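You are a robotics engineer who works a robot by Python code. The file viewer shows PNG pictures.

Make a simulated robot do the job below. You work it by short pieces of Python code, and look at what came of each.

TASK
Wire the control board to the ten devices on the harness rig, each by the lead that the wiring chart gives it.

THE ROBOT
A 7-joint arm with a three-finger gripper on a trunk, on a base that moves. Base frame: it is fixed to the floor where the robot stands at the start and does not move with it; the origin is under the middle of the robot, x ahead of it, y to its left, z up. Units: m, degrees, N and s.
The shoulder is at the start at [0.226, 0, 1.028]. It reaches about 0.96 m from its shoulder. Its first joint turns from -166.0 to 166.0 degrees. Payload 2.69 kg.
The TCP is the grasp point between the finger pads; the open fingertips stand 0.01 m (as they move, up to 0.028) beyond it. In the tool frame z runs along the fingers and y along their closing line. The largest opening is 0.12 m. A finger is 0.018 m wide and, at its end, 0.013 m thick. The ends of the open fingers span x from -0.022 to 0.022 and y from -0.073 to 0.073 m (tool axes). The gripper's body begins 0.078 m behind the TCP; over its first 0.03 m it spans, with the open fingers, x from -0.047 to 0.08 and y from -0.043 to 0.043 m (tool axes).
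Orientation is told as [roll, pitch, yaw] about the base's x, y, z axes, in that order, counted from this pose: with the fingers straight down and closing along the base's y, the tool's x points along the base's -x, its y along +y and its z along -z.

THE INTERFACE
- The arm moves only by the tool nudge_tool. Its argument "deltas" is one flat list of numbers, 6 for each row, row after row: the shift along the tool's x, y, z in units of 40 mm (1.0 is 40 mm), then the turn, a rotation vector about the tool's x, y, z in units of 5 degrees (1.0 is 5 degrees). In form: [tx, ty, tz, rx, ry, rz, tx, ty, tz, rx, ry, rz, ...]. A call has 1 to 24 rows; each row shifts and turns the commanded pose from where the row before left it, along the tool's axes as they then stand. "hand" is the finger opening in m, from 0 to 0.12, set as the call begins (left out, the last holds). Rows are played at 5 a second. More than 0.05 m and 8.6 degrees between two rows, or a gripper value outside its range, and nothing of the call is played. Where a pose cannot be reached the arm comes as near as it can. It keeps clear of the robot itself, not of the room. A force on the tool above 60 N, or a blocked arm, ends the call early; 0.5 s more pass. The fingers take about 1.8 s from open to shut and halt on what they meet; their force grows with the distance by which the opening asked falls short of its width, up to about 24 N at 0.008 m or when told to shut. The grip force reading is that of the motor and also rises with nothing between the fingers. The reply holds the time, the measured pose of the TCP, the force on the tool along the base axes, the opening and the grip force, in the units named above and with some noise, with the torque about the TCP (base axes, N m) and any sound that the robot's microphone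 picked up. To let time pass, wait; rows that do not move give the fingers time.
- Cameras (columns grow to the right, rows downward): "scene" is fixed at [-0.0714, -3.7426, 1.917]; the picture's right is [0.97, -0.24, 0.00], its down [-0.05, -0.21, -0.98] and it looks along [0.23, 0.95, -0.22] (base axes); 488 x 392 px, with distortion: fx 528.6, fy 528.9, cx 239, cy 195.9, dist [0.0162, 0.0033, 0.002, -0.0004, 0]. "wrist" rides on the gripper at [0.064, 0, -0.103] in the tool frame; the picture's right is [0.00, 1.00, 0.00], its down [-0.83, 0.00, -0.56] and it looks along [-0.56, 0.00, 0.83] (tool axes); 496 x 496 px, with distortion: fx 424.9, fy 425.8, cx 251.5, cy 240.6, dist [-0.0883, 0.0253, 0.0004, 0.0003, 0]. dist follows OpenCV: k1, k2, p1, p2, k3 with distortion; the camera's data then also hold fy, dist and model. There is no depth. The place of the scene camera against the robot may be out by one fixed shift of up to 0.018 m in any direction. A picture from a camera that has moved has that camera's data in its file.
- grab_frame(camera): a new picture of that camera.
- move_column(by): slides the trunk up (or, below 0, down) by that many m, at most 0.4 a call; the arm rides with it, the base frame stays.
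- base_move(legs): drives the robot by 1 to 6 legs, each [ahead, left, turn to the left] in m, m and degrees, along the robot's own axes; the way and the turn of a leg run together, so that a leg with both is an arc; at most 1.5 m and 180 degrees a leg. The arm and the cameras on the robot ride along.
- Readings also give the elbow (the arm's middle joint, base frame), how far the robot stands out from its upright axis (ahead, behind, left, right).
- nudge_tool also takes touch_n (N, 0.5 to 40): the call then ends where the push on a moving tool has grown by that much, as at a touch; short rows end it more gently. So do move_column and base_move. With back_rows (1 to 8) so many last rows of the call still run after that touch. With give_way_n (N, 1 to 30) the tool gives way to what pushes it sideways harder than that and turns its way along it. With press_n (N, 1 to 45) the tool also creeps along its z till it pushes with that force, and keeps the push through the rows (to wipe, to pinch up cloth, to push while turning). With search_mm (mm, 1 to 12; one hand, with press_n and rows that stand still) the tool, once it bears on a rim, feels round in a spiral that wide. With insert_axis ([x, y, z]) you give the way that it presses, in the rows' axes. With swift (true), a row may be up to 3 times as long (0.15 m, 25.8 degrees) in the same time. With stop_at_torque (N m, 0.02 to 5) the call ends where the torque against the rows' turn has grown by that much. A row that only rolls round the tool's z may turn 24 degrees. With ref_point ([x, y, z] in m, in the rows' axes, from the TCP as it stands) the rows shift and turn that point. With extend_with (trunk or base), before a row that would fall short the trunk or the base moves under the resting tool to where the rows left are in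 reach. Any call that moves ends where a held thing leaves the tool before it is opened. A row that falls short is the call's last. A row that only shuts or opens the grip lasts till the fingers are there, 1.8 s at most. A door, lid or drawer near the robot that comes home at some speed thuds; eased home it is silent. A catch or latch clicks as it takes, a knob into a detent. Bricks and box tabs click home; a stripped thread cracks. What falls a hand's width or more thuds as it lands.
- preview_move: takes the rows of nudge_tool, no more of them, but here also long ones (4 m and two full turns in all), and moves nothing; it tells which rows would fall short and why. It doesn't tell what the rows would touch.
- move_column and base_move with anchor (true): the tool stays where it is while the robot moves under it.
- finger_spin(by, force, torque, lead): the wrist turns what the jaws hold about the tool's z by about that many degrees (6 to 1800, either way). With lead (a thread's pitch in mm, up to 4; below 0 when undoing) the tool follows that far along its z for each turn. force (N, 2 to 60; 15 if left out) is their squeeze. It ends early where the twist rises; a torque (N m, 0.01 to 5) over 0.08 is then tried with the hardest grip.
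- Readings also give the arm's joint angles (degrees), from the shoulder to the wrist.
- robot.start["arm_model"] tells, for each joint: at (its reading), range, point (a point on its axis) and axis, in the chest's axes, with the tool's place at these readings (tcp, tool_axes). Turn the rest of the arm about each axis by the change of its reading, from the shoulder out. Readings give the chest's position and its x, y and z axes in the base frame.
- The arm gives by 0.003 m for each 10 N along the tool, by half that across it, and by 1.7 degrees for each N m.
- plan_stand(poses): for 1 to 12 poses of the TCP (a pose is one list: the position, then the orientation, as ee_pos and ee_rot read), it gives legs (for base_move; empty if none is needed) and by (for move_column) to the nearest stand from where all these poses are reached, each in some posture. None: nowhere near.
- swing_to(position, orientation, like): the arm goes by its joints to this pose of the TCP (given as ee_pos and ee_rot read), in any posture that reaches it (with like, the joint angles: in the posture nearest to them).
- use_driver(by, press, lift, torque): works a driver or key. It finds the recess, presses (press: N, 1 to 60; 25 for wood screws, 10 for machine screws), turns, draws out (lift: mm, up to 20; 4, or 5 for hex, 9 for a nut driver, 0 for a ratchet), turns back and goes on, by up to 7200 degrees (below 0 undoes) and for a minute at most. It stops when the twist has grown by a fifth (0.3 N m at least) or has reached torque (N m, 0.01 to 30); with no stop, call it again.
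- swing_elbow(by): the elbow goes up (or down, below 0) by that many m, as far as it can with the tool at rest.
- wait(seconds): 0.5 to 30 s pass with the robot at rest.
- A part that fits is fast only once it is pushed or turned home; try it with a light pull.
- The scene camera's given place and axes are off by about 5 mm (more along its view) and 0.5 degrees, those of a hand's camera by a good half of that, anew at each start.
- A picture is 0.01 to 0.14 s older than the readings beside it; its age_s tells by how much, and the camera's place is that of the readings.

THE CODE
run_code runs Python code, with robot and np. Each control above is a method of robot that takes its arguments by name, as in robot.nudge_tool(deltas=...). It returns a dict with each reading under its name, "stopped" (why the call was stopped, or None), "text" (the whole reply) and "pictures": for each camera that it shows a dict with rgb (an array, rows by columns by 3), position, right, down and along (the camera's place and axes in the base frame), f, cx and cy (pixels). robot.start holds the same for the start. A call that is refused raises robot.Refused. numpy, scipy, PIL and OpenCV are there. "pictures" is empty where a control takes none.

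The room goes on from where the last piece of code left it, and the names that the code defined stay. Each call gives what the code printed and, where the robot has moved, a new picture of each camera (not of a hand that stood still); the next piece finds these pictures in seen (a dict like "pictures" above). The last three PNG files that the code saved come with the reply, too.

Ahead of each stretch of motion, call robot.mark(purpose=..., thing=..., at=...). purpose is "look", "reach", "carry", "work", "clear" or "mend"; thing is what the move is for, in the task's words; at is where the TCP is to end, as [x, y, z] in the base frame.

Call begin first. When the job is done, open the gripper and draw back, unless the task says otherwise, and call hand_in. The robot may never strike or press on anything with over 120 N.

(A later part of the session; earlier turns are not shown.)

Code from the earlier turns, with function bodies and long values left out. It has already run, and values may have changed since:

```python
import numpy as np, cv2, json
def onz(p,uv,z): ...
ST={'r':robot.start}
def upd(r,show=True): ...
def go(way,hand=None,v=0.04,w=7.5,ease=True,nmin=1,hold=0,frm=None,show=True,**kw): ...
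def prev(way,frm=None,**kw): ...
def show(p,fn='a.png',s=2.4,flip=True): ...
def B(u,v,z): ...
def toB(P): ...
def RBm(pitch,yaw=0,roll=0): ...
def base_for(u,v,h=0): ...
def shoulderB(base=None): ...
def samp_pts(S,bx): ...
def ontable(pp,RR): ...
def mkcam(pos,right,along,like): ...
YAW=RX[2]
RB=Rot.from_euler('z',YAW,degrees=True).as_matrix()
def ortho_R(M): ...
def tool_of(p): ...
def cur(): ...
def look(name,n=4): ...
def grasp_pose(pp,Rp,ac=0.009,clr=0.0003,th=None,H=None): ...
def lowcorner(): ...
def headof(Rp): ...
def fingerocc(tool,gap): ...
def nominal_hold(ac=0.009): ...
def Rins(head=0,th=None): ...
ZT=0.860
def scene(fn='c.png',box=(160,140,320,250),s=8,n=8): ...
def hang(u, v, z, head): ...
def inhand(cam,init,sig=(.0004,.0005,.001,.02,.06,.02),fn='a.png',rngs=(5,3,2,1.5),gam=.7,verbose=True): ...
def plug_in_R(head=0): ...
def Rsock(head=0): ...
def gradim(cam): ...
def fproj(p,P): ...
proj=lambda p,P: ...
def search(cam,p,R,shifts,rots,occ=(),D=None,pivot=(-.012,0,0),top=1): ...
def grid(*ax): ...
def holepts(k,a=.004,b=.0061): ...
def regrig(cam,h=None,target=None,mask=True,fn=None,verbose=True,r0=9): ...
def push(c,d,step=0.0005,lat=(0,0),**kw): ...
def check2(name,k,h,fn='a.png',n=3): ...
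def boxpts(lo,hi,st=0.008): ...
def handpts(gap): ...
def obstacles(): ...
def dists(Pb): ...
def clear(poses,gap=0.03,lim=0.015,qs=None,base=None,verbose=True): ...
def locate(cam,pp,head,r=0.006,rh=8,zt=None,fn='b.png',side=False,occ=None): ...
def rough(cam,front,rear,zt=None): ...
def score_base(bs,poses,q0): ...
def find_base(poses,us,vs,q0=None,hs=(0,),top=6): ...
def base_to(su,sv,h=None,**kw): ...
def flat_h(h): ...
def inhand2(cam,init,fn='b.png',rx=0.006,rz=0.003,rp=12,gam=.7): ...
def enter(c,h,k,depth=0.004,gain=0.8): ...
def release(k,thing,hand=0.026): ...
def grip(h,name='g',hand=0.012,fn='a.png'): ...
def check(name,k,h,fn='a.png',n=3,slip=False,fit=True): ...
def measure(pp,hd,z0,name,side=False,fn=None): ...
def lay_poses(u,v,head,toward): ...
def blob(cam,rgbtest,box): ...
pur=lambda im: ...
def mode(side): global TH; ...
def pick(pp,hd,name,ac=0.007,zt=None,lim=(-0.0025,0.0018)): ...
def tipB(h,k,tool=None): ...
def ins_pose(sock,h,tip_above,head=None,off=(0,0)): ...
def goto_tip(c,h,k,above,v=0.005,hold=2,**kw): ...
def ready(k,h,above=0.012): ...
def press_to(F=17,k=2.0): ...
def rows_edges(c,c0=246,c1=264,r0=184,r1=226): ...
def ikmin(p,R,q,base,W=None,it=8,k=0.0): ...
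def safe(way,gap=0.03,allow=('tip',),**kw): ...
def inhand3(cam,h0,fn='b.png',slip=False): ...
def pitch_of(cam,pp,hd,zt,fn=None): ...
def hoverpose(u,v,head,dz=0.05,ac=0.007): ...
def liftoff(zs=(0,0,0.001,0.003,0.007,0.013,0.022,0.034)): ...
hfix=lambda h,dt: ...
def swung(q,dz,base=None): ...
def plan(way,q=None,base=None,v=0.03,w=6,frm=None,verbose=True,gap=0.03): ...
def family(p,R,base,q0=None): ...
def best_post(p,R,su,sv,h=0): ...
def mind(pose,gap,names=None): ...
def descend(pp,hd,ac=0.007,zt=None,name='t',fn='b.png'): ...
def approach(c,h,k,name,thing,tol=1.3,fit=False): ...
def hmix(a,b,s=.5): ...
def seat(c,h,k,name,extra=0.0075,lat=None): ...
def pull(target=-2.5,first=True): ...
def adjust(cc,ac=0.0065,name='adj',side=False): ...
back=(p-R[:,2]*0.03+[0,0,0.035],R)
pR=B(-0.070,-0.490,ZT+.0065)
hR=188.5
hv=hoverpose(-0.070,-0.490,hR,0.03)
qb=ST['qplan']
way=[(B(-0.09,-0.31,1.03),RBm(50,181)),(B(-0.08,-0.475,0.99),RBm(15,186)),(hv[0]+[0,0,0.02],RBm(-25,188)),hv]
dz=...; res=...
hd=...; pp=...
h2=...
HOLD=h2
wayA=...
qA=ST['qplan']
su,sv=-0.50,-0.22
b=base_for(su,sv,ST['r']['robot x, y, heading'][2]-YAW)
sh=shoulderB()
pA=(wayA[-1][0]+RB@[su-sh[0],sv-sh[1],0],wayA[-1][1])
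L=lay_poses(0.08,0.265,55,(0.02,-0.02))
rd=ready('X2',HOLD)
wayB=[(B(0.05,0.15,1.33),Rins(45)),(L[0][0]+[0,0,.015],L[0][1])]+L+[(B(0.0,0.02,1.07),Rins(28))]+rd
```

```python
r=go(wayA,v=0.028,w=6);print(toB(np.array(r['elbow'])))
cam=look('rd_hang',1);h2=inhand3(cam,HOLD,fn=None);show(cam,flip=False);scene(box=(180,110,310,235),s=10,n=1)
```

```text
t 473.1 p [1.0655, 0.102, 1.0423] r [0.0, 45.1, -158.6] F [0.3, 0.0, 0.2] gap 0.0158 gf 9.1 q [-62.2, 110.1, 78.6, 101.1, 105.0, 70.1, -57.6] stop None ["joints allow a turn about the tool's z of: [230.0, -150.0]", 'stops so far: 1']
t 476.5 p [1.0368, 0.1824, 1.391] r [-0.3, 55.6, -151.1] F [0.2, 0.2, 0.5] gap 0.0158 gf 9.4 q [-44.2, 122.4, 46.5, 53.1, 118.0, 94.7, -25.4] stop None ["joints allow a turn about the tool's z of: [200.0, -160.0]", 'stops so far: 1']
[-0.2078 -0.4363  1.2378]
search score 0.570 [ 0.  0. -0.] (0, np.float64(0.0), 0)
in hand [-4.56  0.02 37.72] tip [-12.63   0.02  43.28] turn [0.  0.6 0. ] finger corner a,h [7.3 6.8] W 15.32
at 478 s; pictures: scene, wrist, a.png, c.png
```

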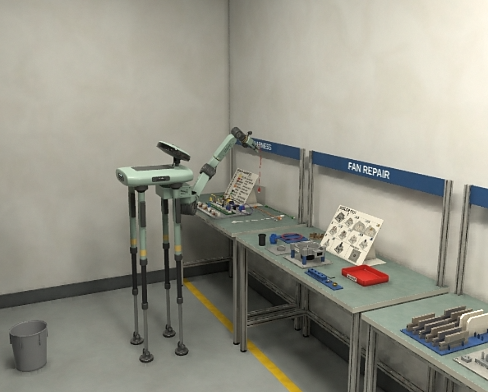

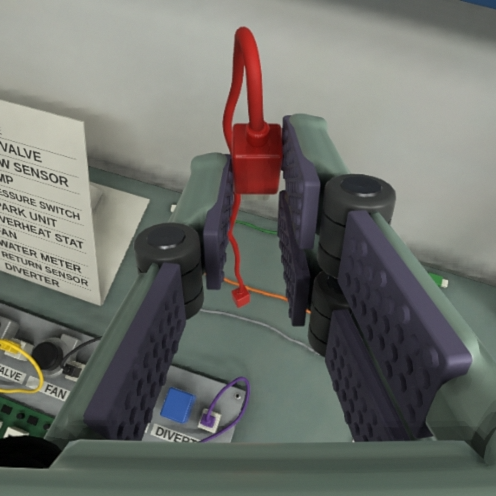

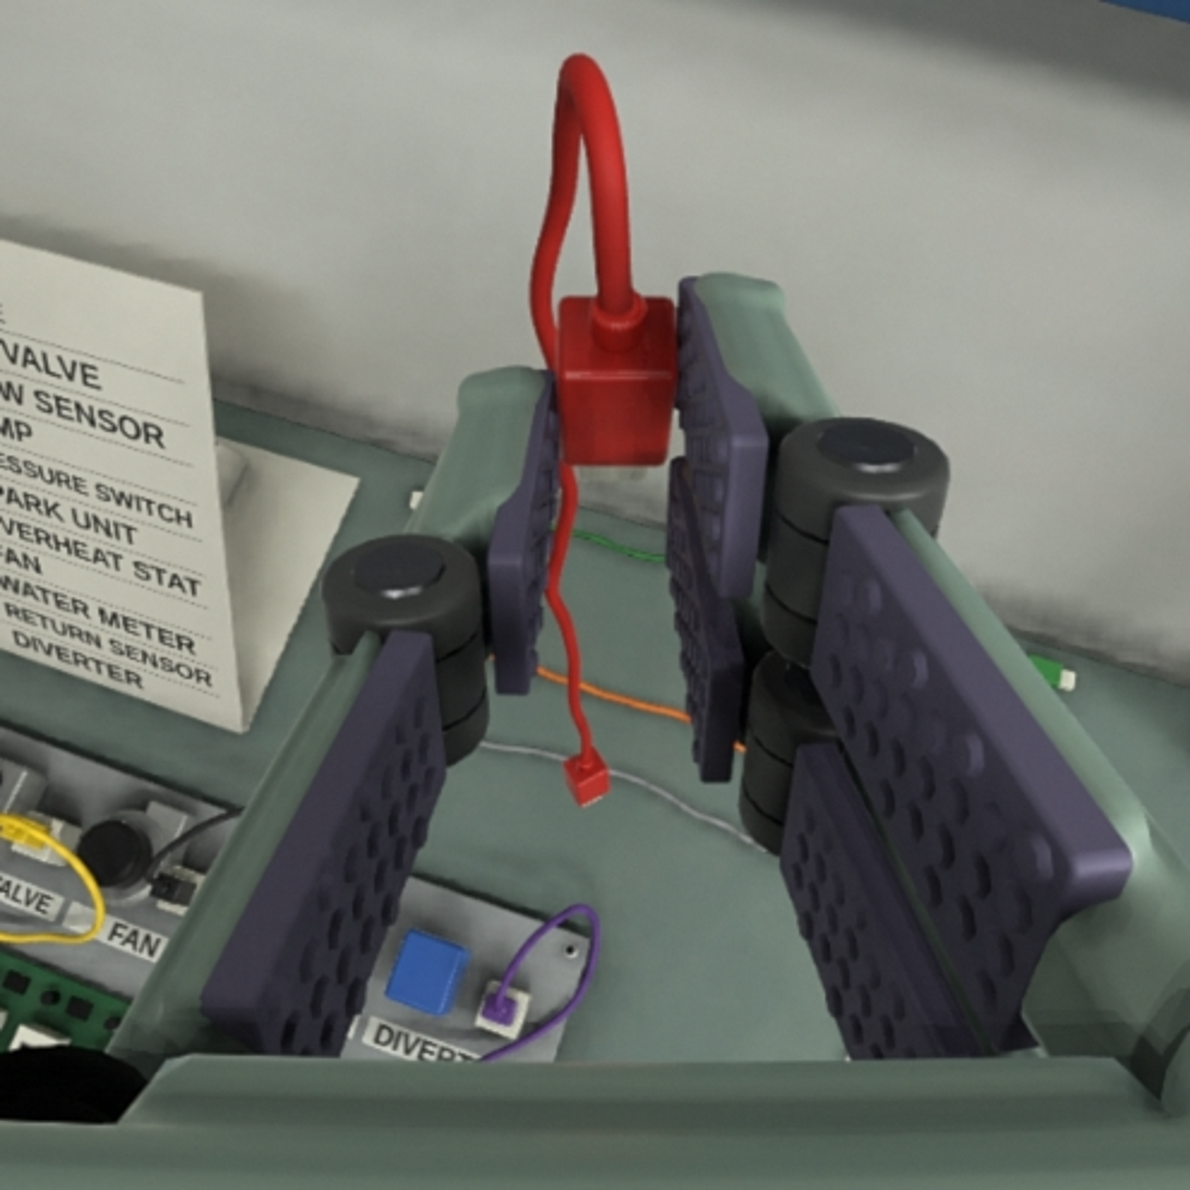

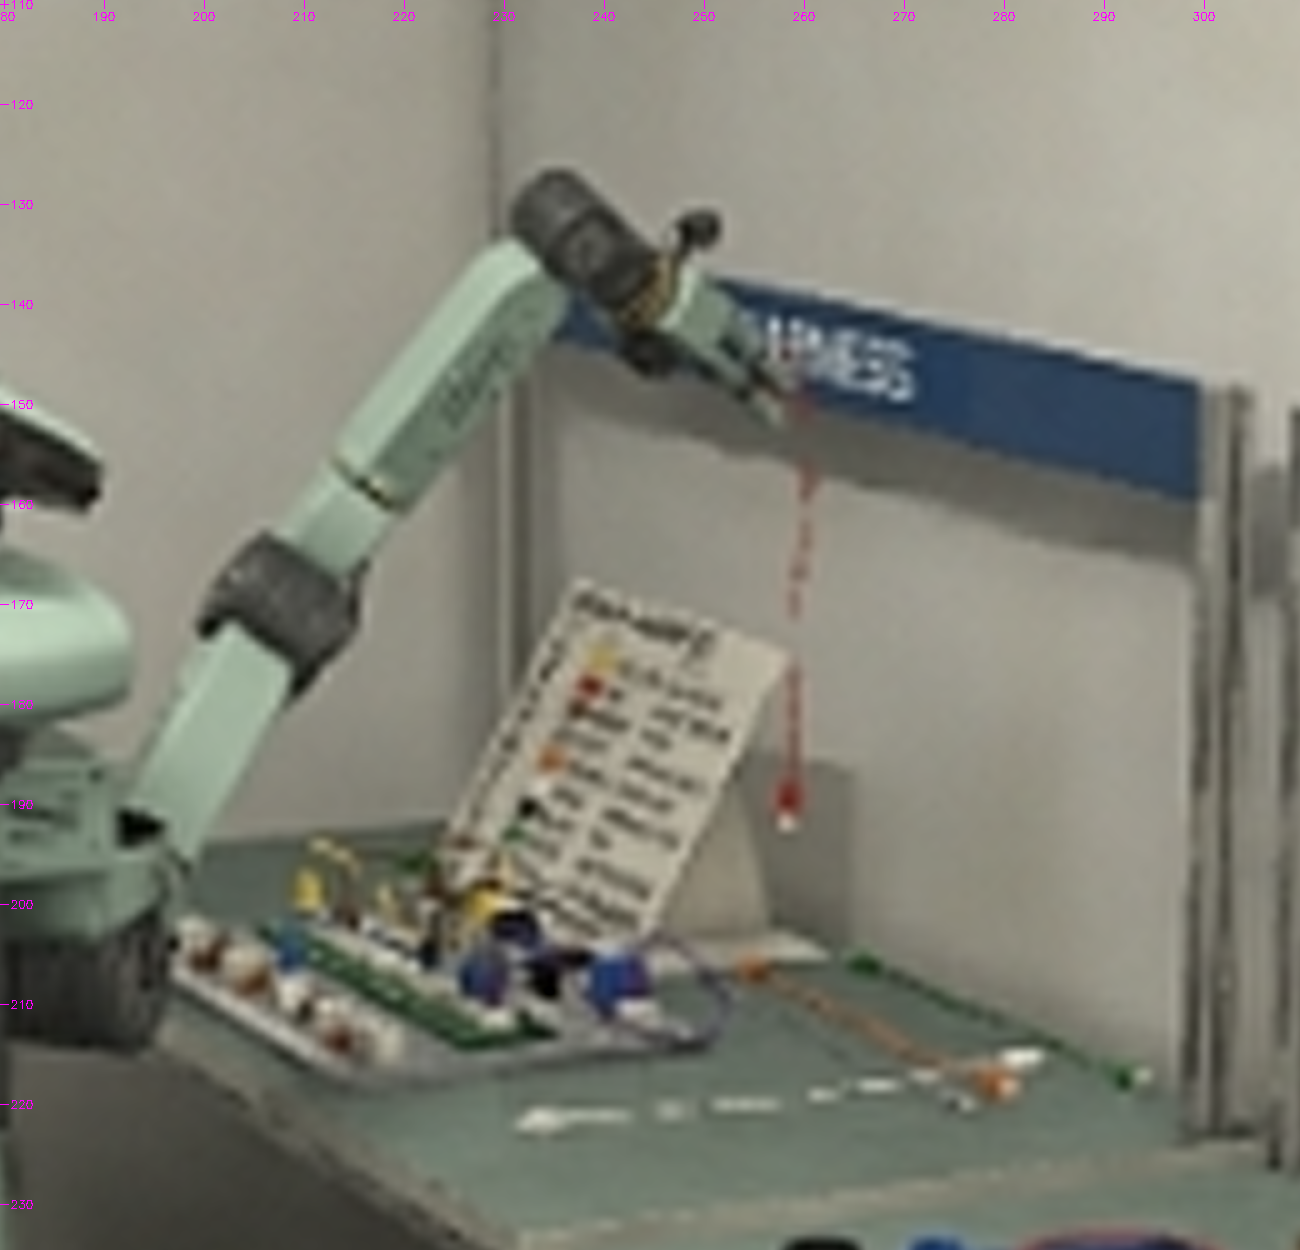

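```python
base_to(-0.50,-0.22)
L=lay_poses(0.085,0.265,55,(0.02,-0.02));rd=ready('X2',HOLD)
way=[(B(0.065,0.15,1.32),Rins(48)),(L[0][0]+[0,0,.012],L[0][1]),L[0]]
wayC=L[1:]+[(B(0.0,0.02,1.07),Rins(28))]+rd[:1]
res=plan(way+wayC,gap=.016);t=prev(way+wayC);print(t)
if t.startswith('every') and all(k[0]=='body' and v[1]<1.225 for k,v in res.items()):
    go(way,v=0.022,w=5,hold=1);upd(robot.wait(seconds=2),False)
    cam=look('rd_hang2',1);show(cam,flip=False)
```

```text
t 483.4 p [0.8929, 0.5763, 1.3896] r [-0.5, 55.5, -150.5] F [0.4, -0.7, -1.2] gap 0.0158 gf 9.0 q [-44.2, 122.3, 46.5, 53.2, 118.0, 94.7, -25.5] stop None ['stops so far: 1']
shoulder [-0.499  -0.2128  1.028 ]
plan: err 0.000 margin 3 elbow z 0.90 elbow by body z 1.17 [-90.  67.  63. 136. 121.  79. -33.] rows 25 near {('body', 'elbow'): (0, np.float64(1.17))}
every row is in reach
t 489.0 p [0.7606, 0.7774, 1.2356] r [-0.1, 56.0, -113.6] F [1.0, 0.7, -0.6] gap 0.0158 gf 9.0 q [-70.0, 106.1, 54.0, 80.2, 131.5, 99.5, -51.3] stop None ["joints allow a turn about the tool's z of: [110.0, -140.0]", 'stops so far: 1']
at 492 s; pictures: scene, wrist, a.png
```

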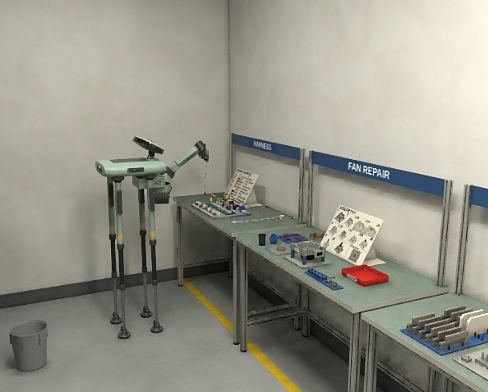

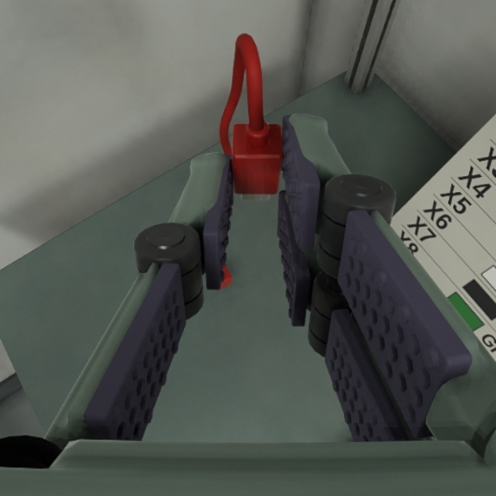

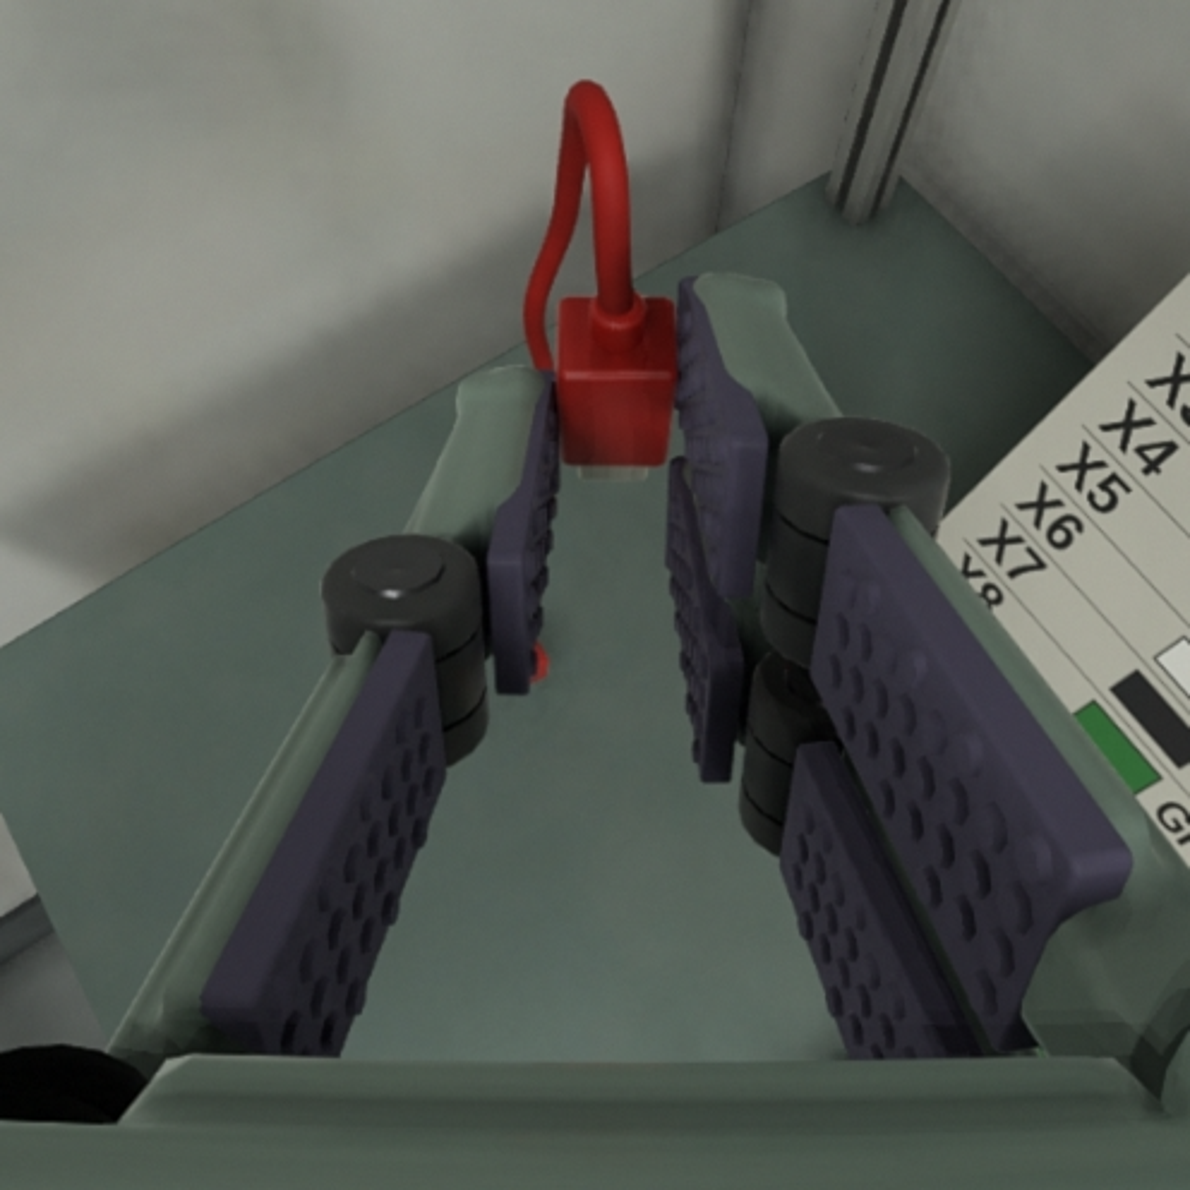

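```python
wayC=[(L[0][0]+RB@[0,-0.003,-0.042],L[0][1]),(L[2][0]-[0,0,.01],L[2][1]),(B(0.0,0.02,1.07),Rins(28)),(rd[0][0]+[0,0,.012],rd[0][1])]
if safe(wayC,gap=.016):
    go(wayC,v=0.025,w=6,hold=1)
    cam=look('rd_x2a',2);show(cam,'b.png',flip=False);sc=scene(box=(185,180,245,220),s=20)
    c,h=check('rd_x2b','X2',HOLD)
```

```text
plan: err 0.000 margin 8 elbow z 0.92 elbow by body z 1.14 [-90.  70.  62. 135. 119.  79. -34.] rows 15 near {}
t 497.6 p [0.7426, 0.5342, 0.9897] r [0.2, 55.7, -168.3] F [-0.6, 0.2, 0.2] gap 0.0158 gf 9.9 q [-94.3, 78.8, 66.1, 135.7, 115.8, 70.7, -39.5] stop None ["joints allow a turn about the tool's z of: [160.0, -160.0]", 'stops so far: 1']
search score 0.586 [ 0.  0. -0.] (0, np.float64(0.0), 0)
in hand [-4.69 -0.03 37.63] tip [-12.82  -0.02  43.11] turn [-0. -0. -0.] finger corner a,h [7.3 6.9] W 15.36
reg {'X5': 15, 'X2': 40, 'X4': 28} rms 0.16 shift [-1.31  0.31 -1.6 ] [-0.15  0.08 -0.05]
tip rel socket mm [-1.25  1.14 55.42] tilt [-0.3  0.5 -0. ]
at 498 s; pictures: scene, wrist, b.png, c.png, a.png
```

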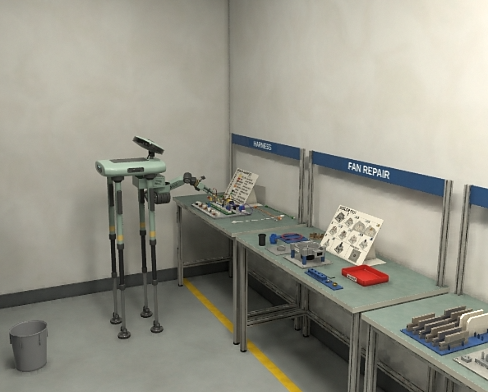

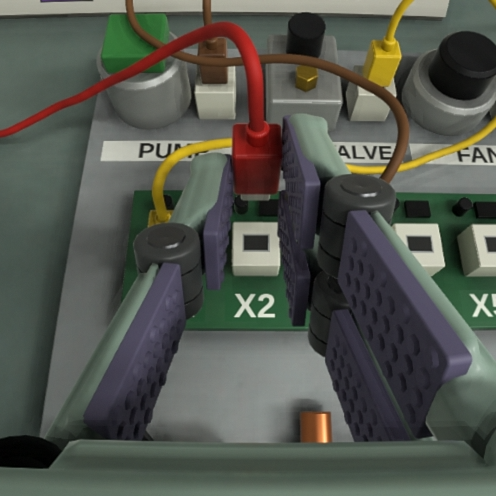

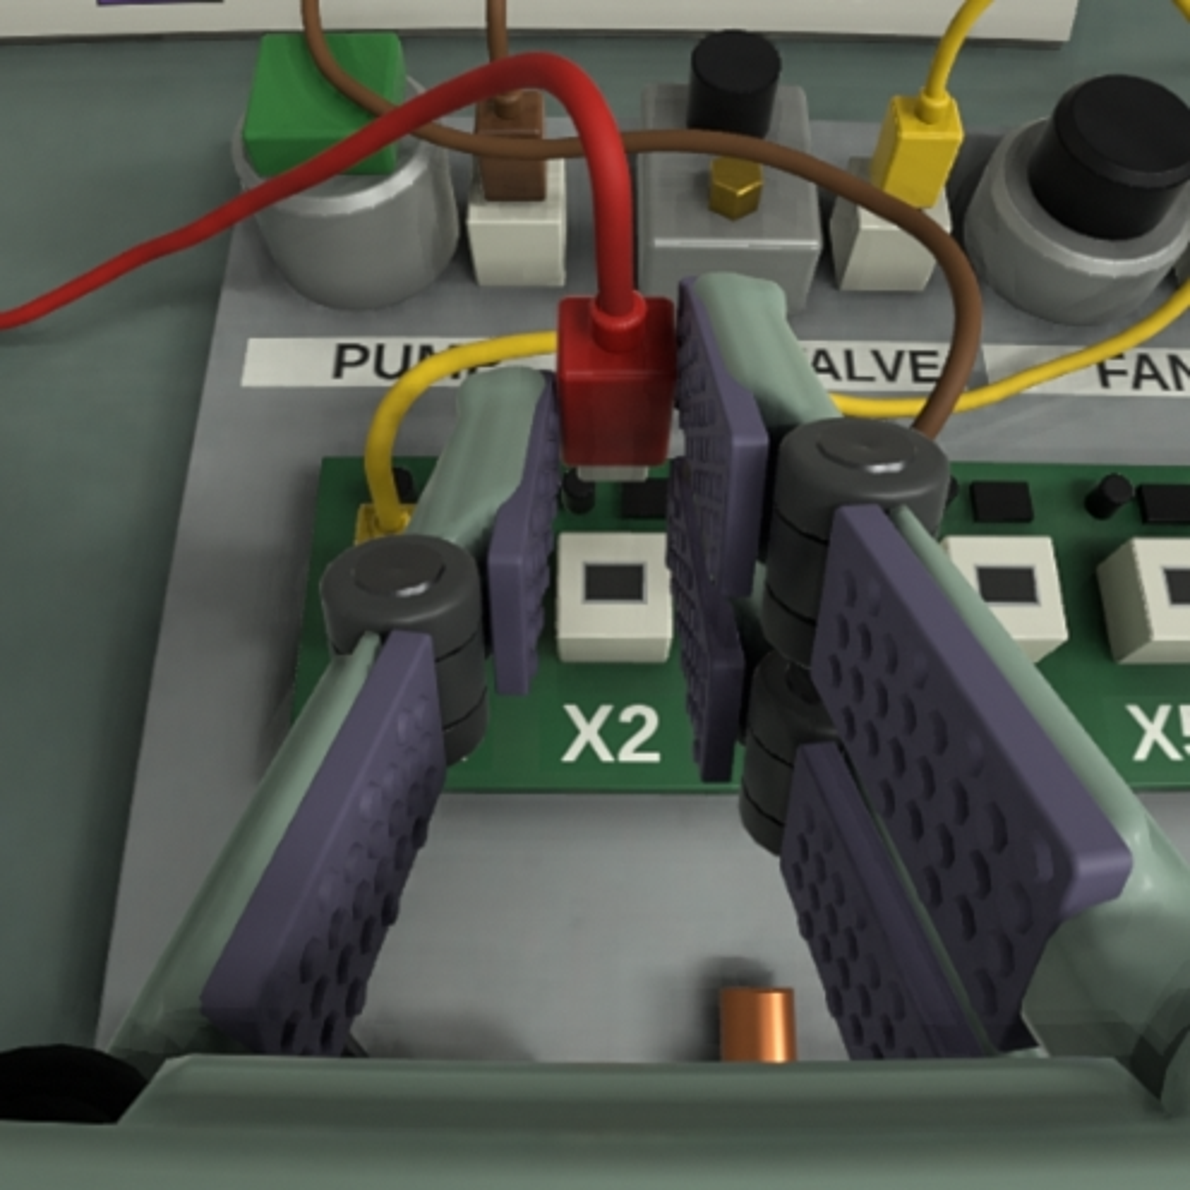

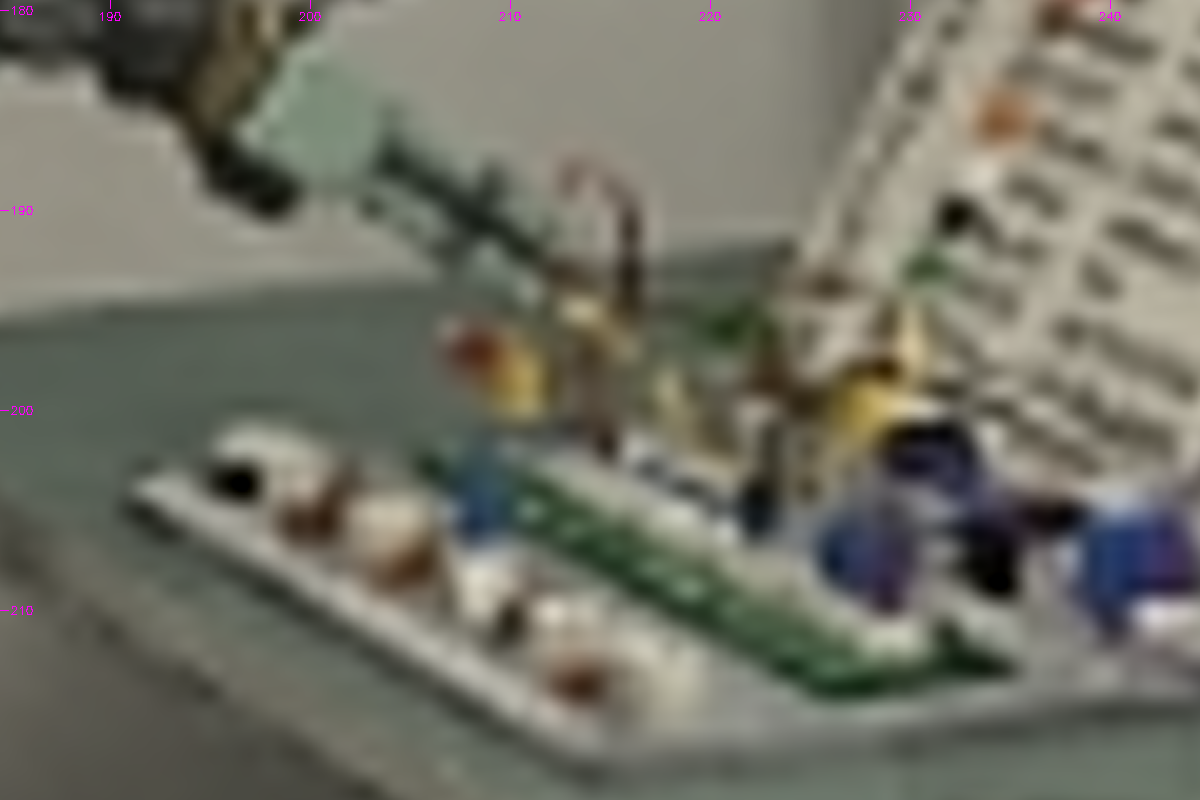

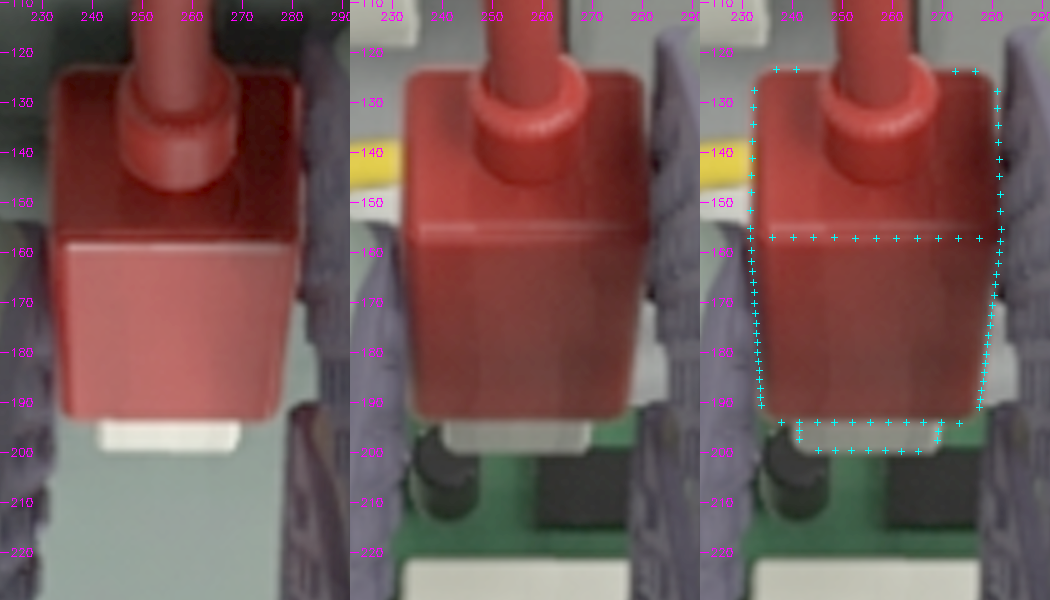

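```python
goto_tip(c,h,'X2',0.010,v=0.012,hold=2)
c,h=check('rd_x2c','X2',h)
c,h=approach(c,h,'X2','rd_x2','red lead, plug into X2')
```

```text
t 499.0 p [0.7445, 0.5326, 0.9423] r [-0.6, 55.9, -168.9] F [0.8, 0.4, 0.5] gap 0.0158 gf 9.7 q [-96.6, 74.5, 73.9, 137.8, 123.7, 67.8, -39.3] stop None ['mean force: [-0.07, 0.15, 0.03]', "joints allow a turn about the tool's z of: [130.0, -180.0]", 'stops so far: 1']
search score 0.586 [0.   0.   0.15] (0, np.float64(0.5), 0)
in hand [-4.69 -0.02 37.67] tip [-12.87  -0.01  43.06] turn [-0.  -0.6  0. ] finger corner a,h [7.2 7.1] W 15.38
reg {'X2': 24, 'X4': 40} rms 0.21 shift [ 0.06 -0.72 -0.78] [-0.03  0.05  0.03]
tip rel socket mm [-0.35  0.31  8.37] tilt [0.3 0.9 0. ]
t 499.9 p [0.7436, 0.5327, 0.9386] r [0.1, 56.9, -168.3] F [-0.6, 0.3, 0.4] gap 0.0158 gf 9.2 q [-97.3, 73.2, 74.9, 138.1, 125.1, 66.8, -39.0] stop None ['mean force: [0.37, 0.2, -0.37]', "joints allow a turn about the tool's z of: [130.0, -170.0]", 'stops so far: 1']
reg {'X2': 20, 'X4': 40} rms 0.22 shift [-1.86 -0.56 -1.22] [-0.08 -0.03  0.05]
tip rel socket mm [0.49 0.39 4.01] tilt [-0.  -0.2  0.1]
t 502.1 p [0.7436, 0.5329, 0.9327] r [0.1, 56.8, -168.3] F [0.4, -0.1, -0.4] gap 0.0158 gf 8.8 q [-97.5, 72.7, 75.6, 138.2, 125.8, 66.6, -38.9] stop stopped in row 8: the force on the tool changed by as much as was asked; the commanded pose now lies on the row's line, as far along as the tool got ["joints allow a turn about the tool's z of: [130.0, -170.0]", 'stops so far: 1', "stopped in row 8: the force on the tool changed by as much as was asked; the commanded pose now lies on the row's line, as far along as the tool got"]
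reg {'X2': 15, 'X4': 40} rms 0.25 shift [-0.73 -0.93 -1.7 ] [-0.11  0.02  0.04]
tip rel socket mm [ 0.77  0.08 -0.58] tilt [-0.1 -0.1 -0. ]
at 502 s; pictures: scene, wrist, b.png, a.png
```

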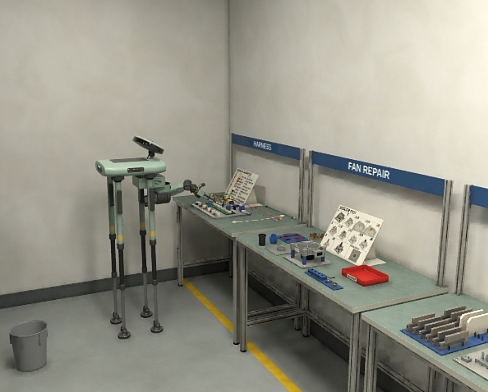

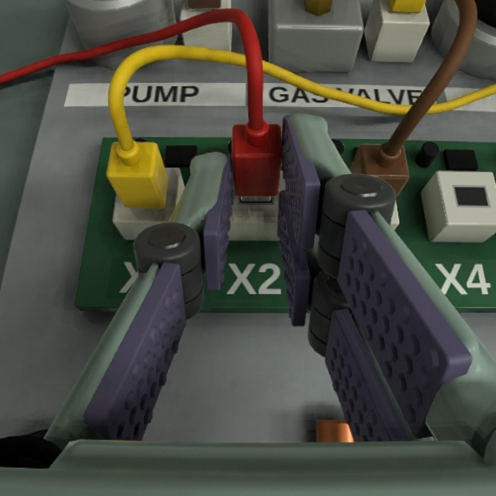

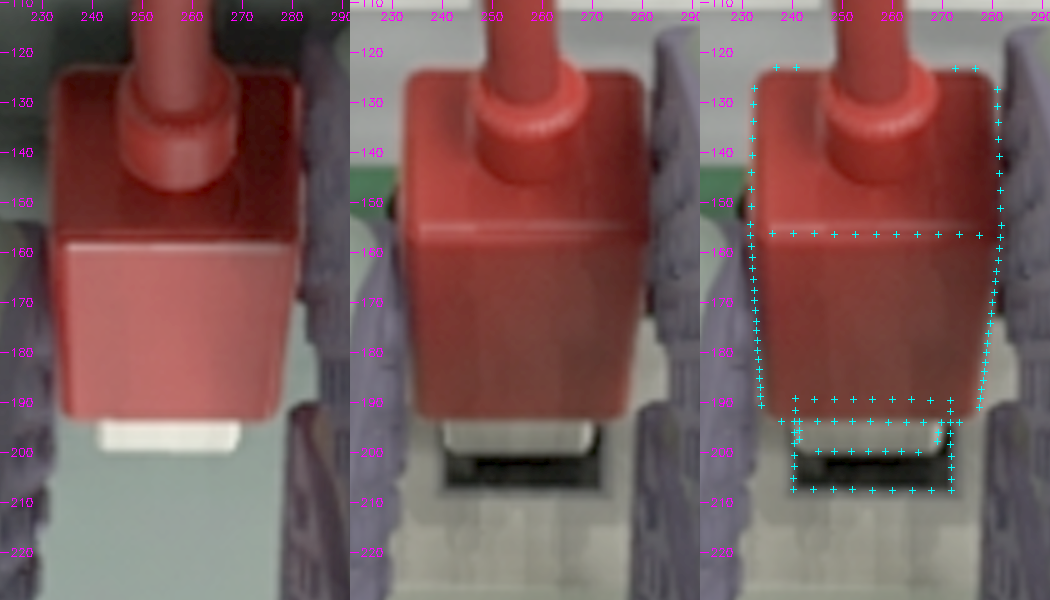

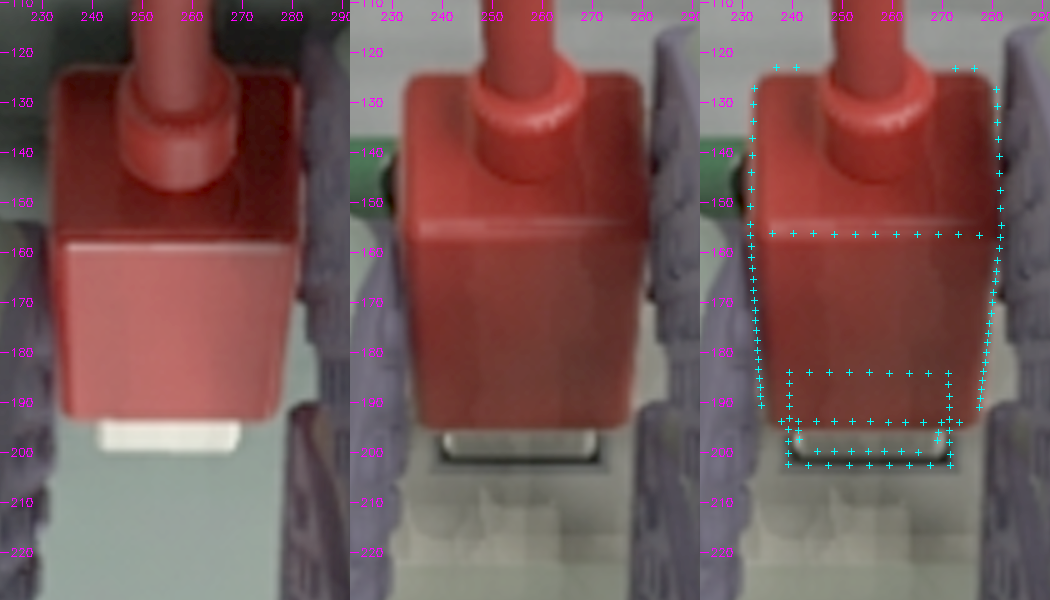

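```python
c,ok=seat(c,h,'X2','rd_x2s')
sc=scene(box=(190,185,230,210),s=30,n=16)
```

```text
t 505.6 p [0.7425, 0.5327, 0.9237] r [-0.1, 58.0, -168.7] F [2.1, -0.2, 14.8] gap 0.0158 gf 24.1 q [-98.9, 70.8, 77.6, 139.1, 128.6, 65.2, -38.3] stop None ["joints allow a turn about the tool's z of: [130.0, -170.0]", 'heard: snap', 'stops so far: 1']
sank 10.7 mm
 up 7.1 mm -> 0.3 N []
 up 1.7 mm -> -2.8 N []
pull: rose 1.2 mm holds True
snapped True holds True
at 507 s; pictures: scene, wrist, a.png, c.png
```

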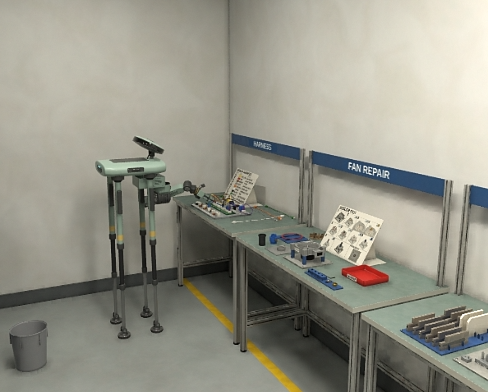

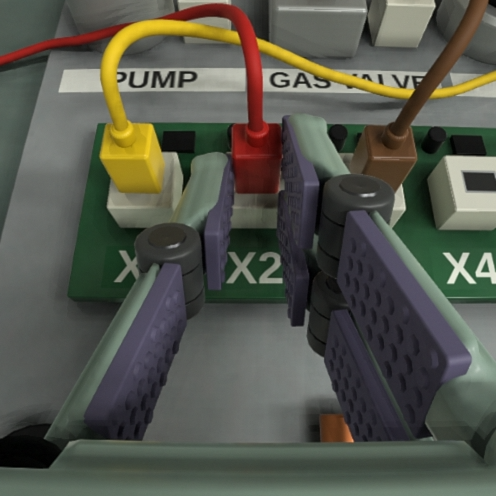

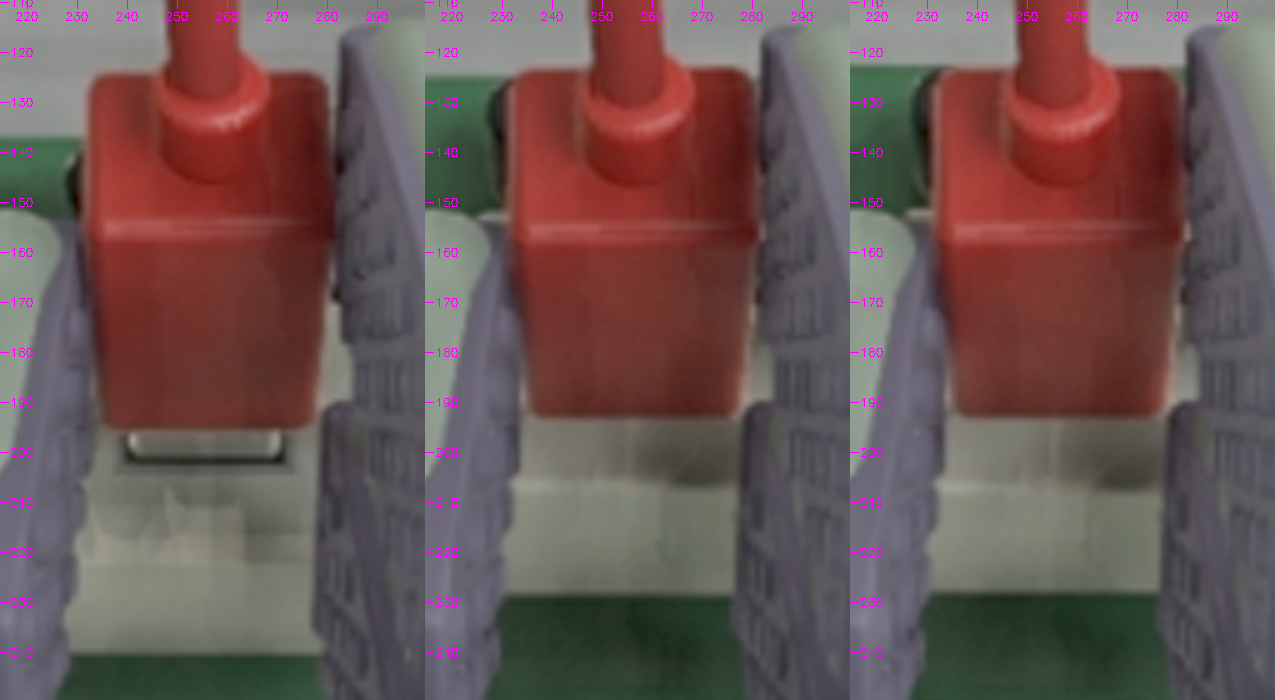

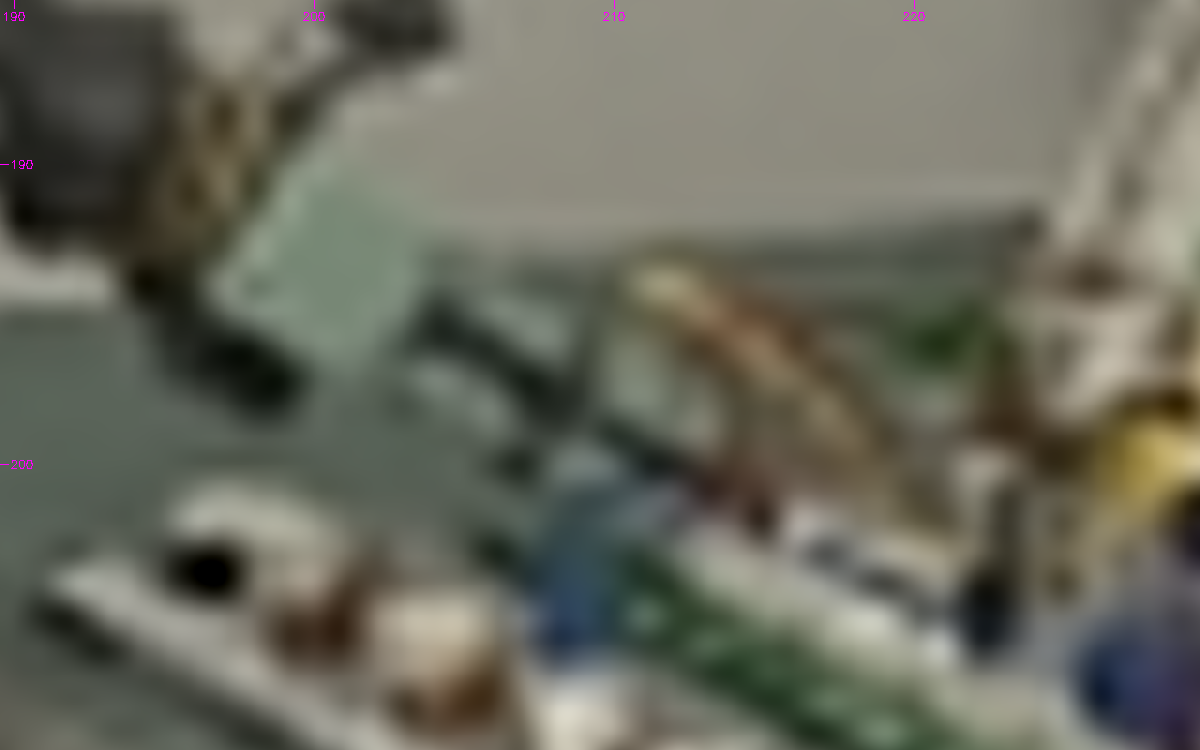

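```python
q=toB(onz(sc,[(193.2,198.7),(208.1,197.1)],0.867));print(q)
e=q[1,:2]+np.array([-0.061,0.2535])-q[0,:2];print(e)
TH=34;p,R=cur();back=(p-R[:,2]*0.03+[0,0,0.035],R)
hv=hoverpose(e[0],e[1]-0.01,100,0.075)
way=[(B(-0.03,0.03,1.03),RBm(45,168)),(B(0.045,0.19,1.02),RBm(-5,120)),hv]
plan([back]+way,verbose=2,gap=.024);print(prev([back]+way))
```

```text
[[-0.0714  0.2669  0.867 ]
 [ 0.0734  0.27    0.867 ]]
[0.0838 0.2566]
[-0.03 -0.04  0.94] [-99.  72.  76. 138. 125.  66. -38.] 0.000 [-0.51  0.13  0.93]
[-0.05 -0.04  0.96] [-99.  75.  71. 140. 120.  68. -39.] 0.000 [-0.52  0.14  0.94]
[-0.05 -0.03  0.98] [-99.  78.  67. 137. 113.  68. -35.] 0.000 [-0.52  0.14  0.96]
[-0.04 -0.01  1.  ] [-99.  81.  64. 129. 102.  68. -25.] 0.000 [-0.52  0.15  0.99]
[-0.04  0.01  1.02] [-97.  84.  62. 121.  93.  71. -16.] 0.000 [-0.51  0.15  1.01]
[-0.03  0.03  1.03] [-95.  87.  61. 114.  86.  74.  -7.] 0.000 [-0.49  0.15  1.03]
[-0.02  0.05  1.03] [-92.  89.  61. 108.  84.  78.   0.] 0.000 [-0.48  0.15  1.04]
[-0.02  0.06  1.03] [-90.  91.  62. 102.  81.  81.   8.] 0.000 [-0.46  0.15  1.05]
[-0.01  0.08  1.03] [-87.  93.  63.  96.  80.  85.  14.] 0.000 [-0.45  0.14  1.06]
[-0.    0.09  1.03] [-84.  96.  64.  90.  79.  89.  21.] 0.000 [-0.43  0.14  1.08]
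[0.   0.1  1.03] [-81.  98.  66.  84.  79.  92.  28.] 0.000 [-0.41  0.13  1.09]
[0.01 0.12 1.02] [-78. 100.  68.  77.  79.  96.  35.] 0.000 [-0.39  0.12  1.1 ]
[0.02 0.13 1.02] [-74. 101.  70.  70.  80.  99.  42.] 0.000 [-0.37  0.11  1.11]
[0.02 0.14 1.02] [-70. 103.  72.  63.  81. 102.  49.] 0.000 [-0.35  0.1   1.12]
[0.03 0.16 1.02] [-66. 105.  75.  55.  83. 105.  57.] 0.000 [-0.32  0.09  1.13]
[0.04 0.17 1.02] [-61. 106.  78.  47.  86. 107.  66.] 0.000 [-0.3   0.07  1.13]
[0.04 0.18 1.02] [-55. 107.  82.  37.  89. 109.  75.] 0.000 [-0.27  0.05  1.14]
[0.05 0.19 1.01] [-51. 107.  86.  32.  92. 108.  81.] 0.000 [-0.26  0.03  1.14]
[0.06 0.2  1.01] [-50. 107.  88.  34.  95. 106.  84.] 0.000 [-0.25  0.03  1.14]
[0.06 0.2  1.  ] [-50. 107.  90.  35.  98. 104.  86.] 0.000 [-0.25  0.03  1.13]
[0.07 0.21 0.99] [-49. 107.  93.  38. 101. 102.  87.] 0.000 [-0.25  0.02  1.13]
[0.08 0.21 0.98] [-49. 106.  95.  40. 104. 100.  88.] 0.000 [-0.24  0.02  1.13]
[0.09 0.22 0.97] [-49. 106.  97.  42. 106.  98.  89.] 0.000 [-0.24  0.02  1.12]
[0.09 0.22 0.97] [-49. 106.  98.  43. 108.  97.  89.] 0.000 [-0.24  0.02  1.12]
plan: err 0.000 margin 6 elbow z 0.93 elbow by body z 1.12 [-49. 106.  98.  43. 108.  97.  89.] rows 24 near {('plug X1', 'tip'): (8.5, 0)}
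every row is in reach
at 507 s; pictures: scene, wrist
```

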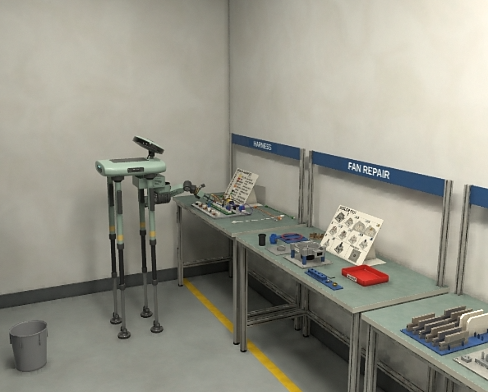

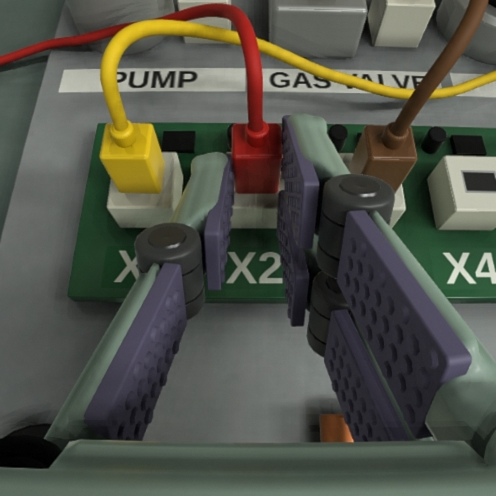

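```python
release('X2','red lead at X2',hand=0.023)
go([back],v=0.02)
robot.mark(purpose='reach',thing='red lead, free plug for FLOW sensor',at=list(hv[0]-[0,0,0.075]))
hv=hoverpose(e[0],e[1]-0.002,100,0.06);way[-1]=hv
go(way,hand=0.03,hold=1,w=7)
cam=look('rd2_h',3);show(cam,flip=False)
```

```text
t 507.9 p [0.744, 0.5335, 0.9264] r [0.0, 56.6, -168.4] F [0.4, 0.2, -0.2] gap 0.0234 gf 0.0 q [-98.0, 72.0, 76.5, 138.4, 126.5, 66.4, -38.5] stop None ['mean force: [-0.03, -0.2, -1.53]', "joints allow a turn about the tool's z of: [130.0, -170.0]", 'stops so far: 1']
t 509.1 p [0.718, 0.5259, 0.9756] r [0.0, 56.6, -168.4] F [0.2, 0.1, -0.4] gap 0.0234 gf 0.0 q [-99.1, 76.0, 68.0, 140.8, 117.4, 70.0, -39.5] stop None ["joints allow a turn about the tool's z of: [150.0, -160.0]", 'stops so far: 1']
t 513.3 p [0.8036, 0.8209, 0.9589] r [-0.5, -34.0, 112.0] F [1.0, -1.5, 1.1] gap 0.03 gf 0.1 q [-49.7, 104.8, 97.8, 44.6, 108.3, 96.6, 88.6] stop None ["joints allow a turn about the tool's z of: [80.0, -270.0]", 'stops so far: 1']
at 513 s; pictures: scene, wrist, a.png
```

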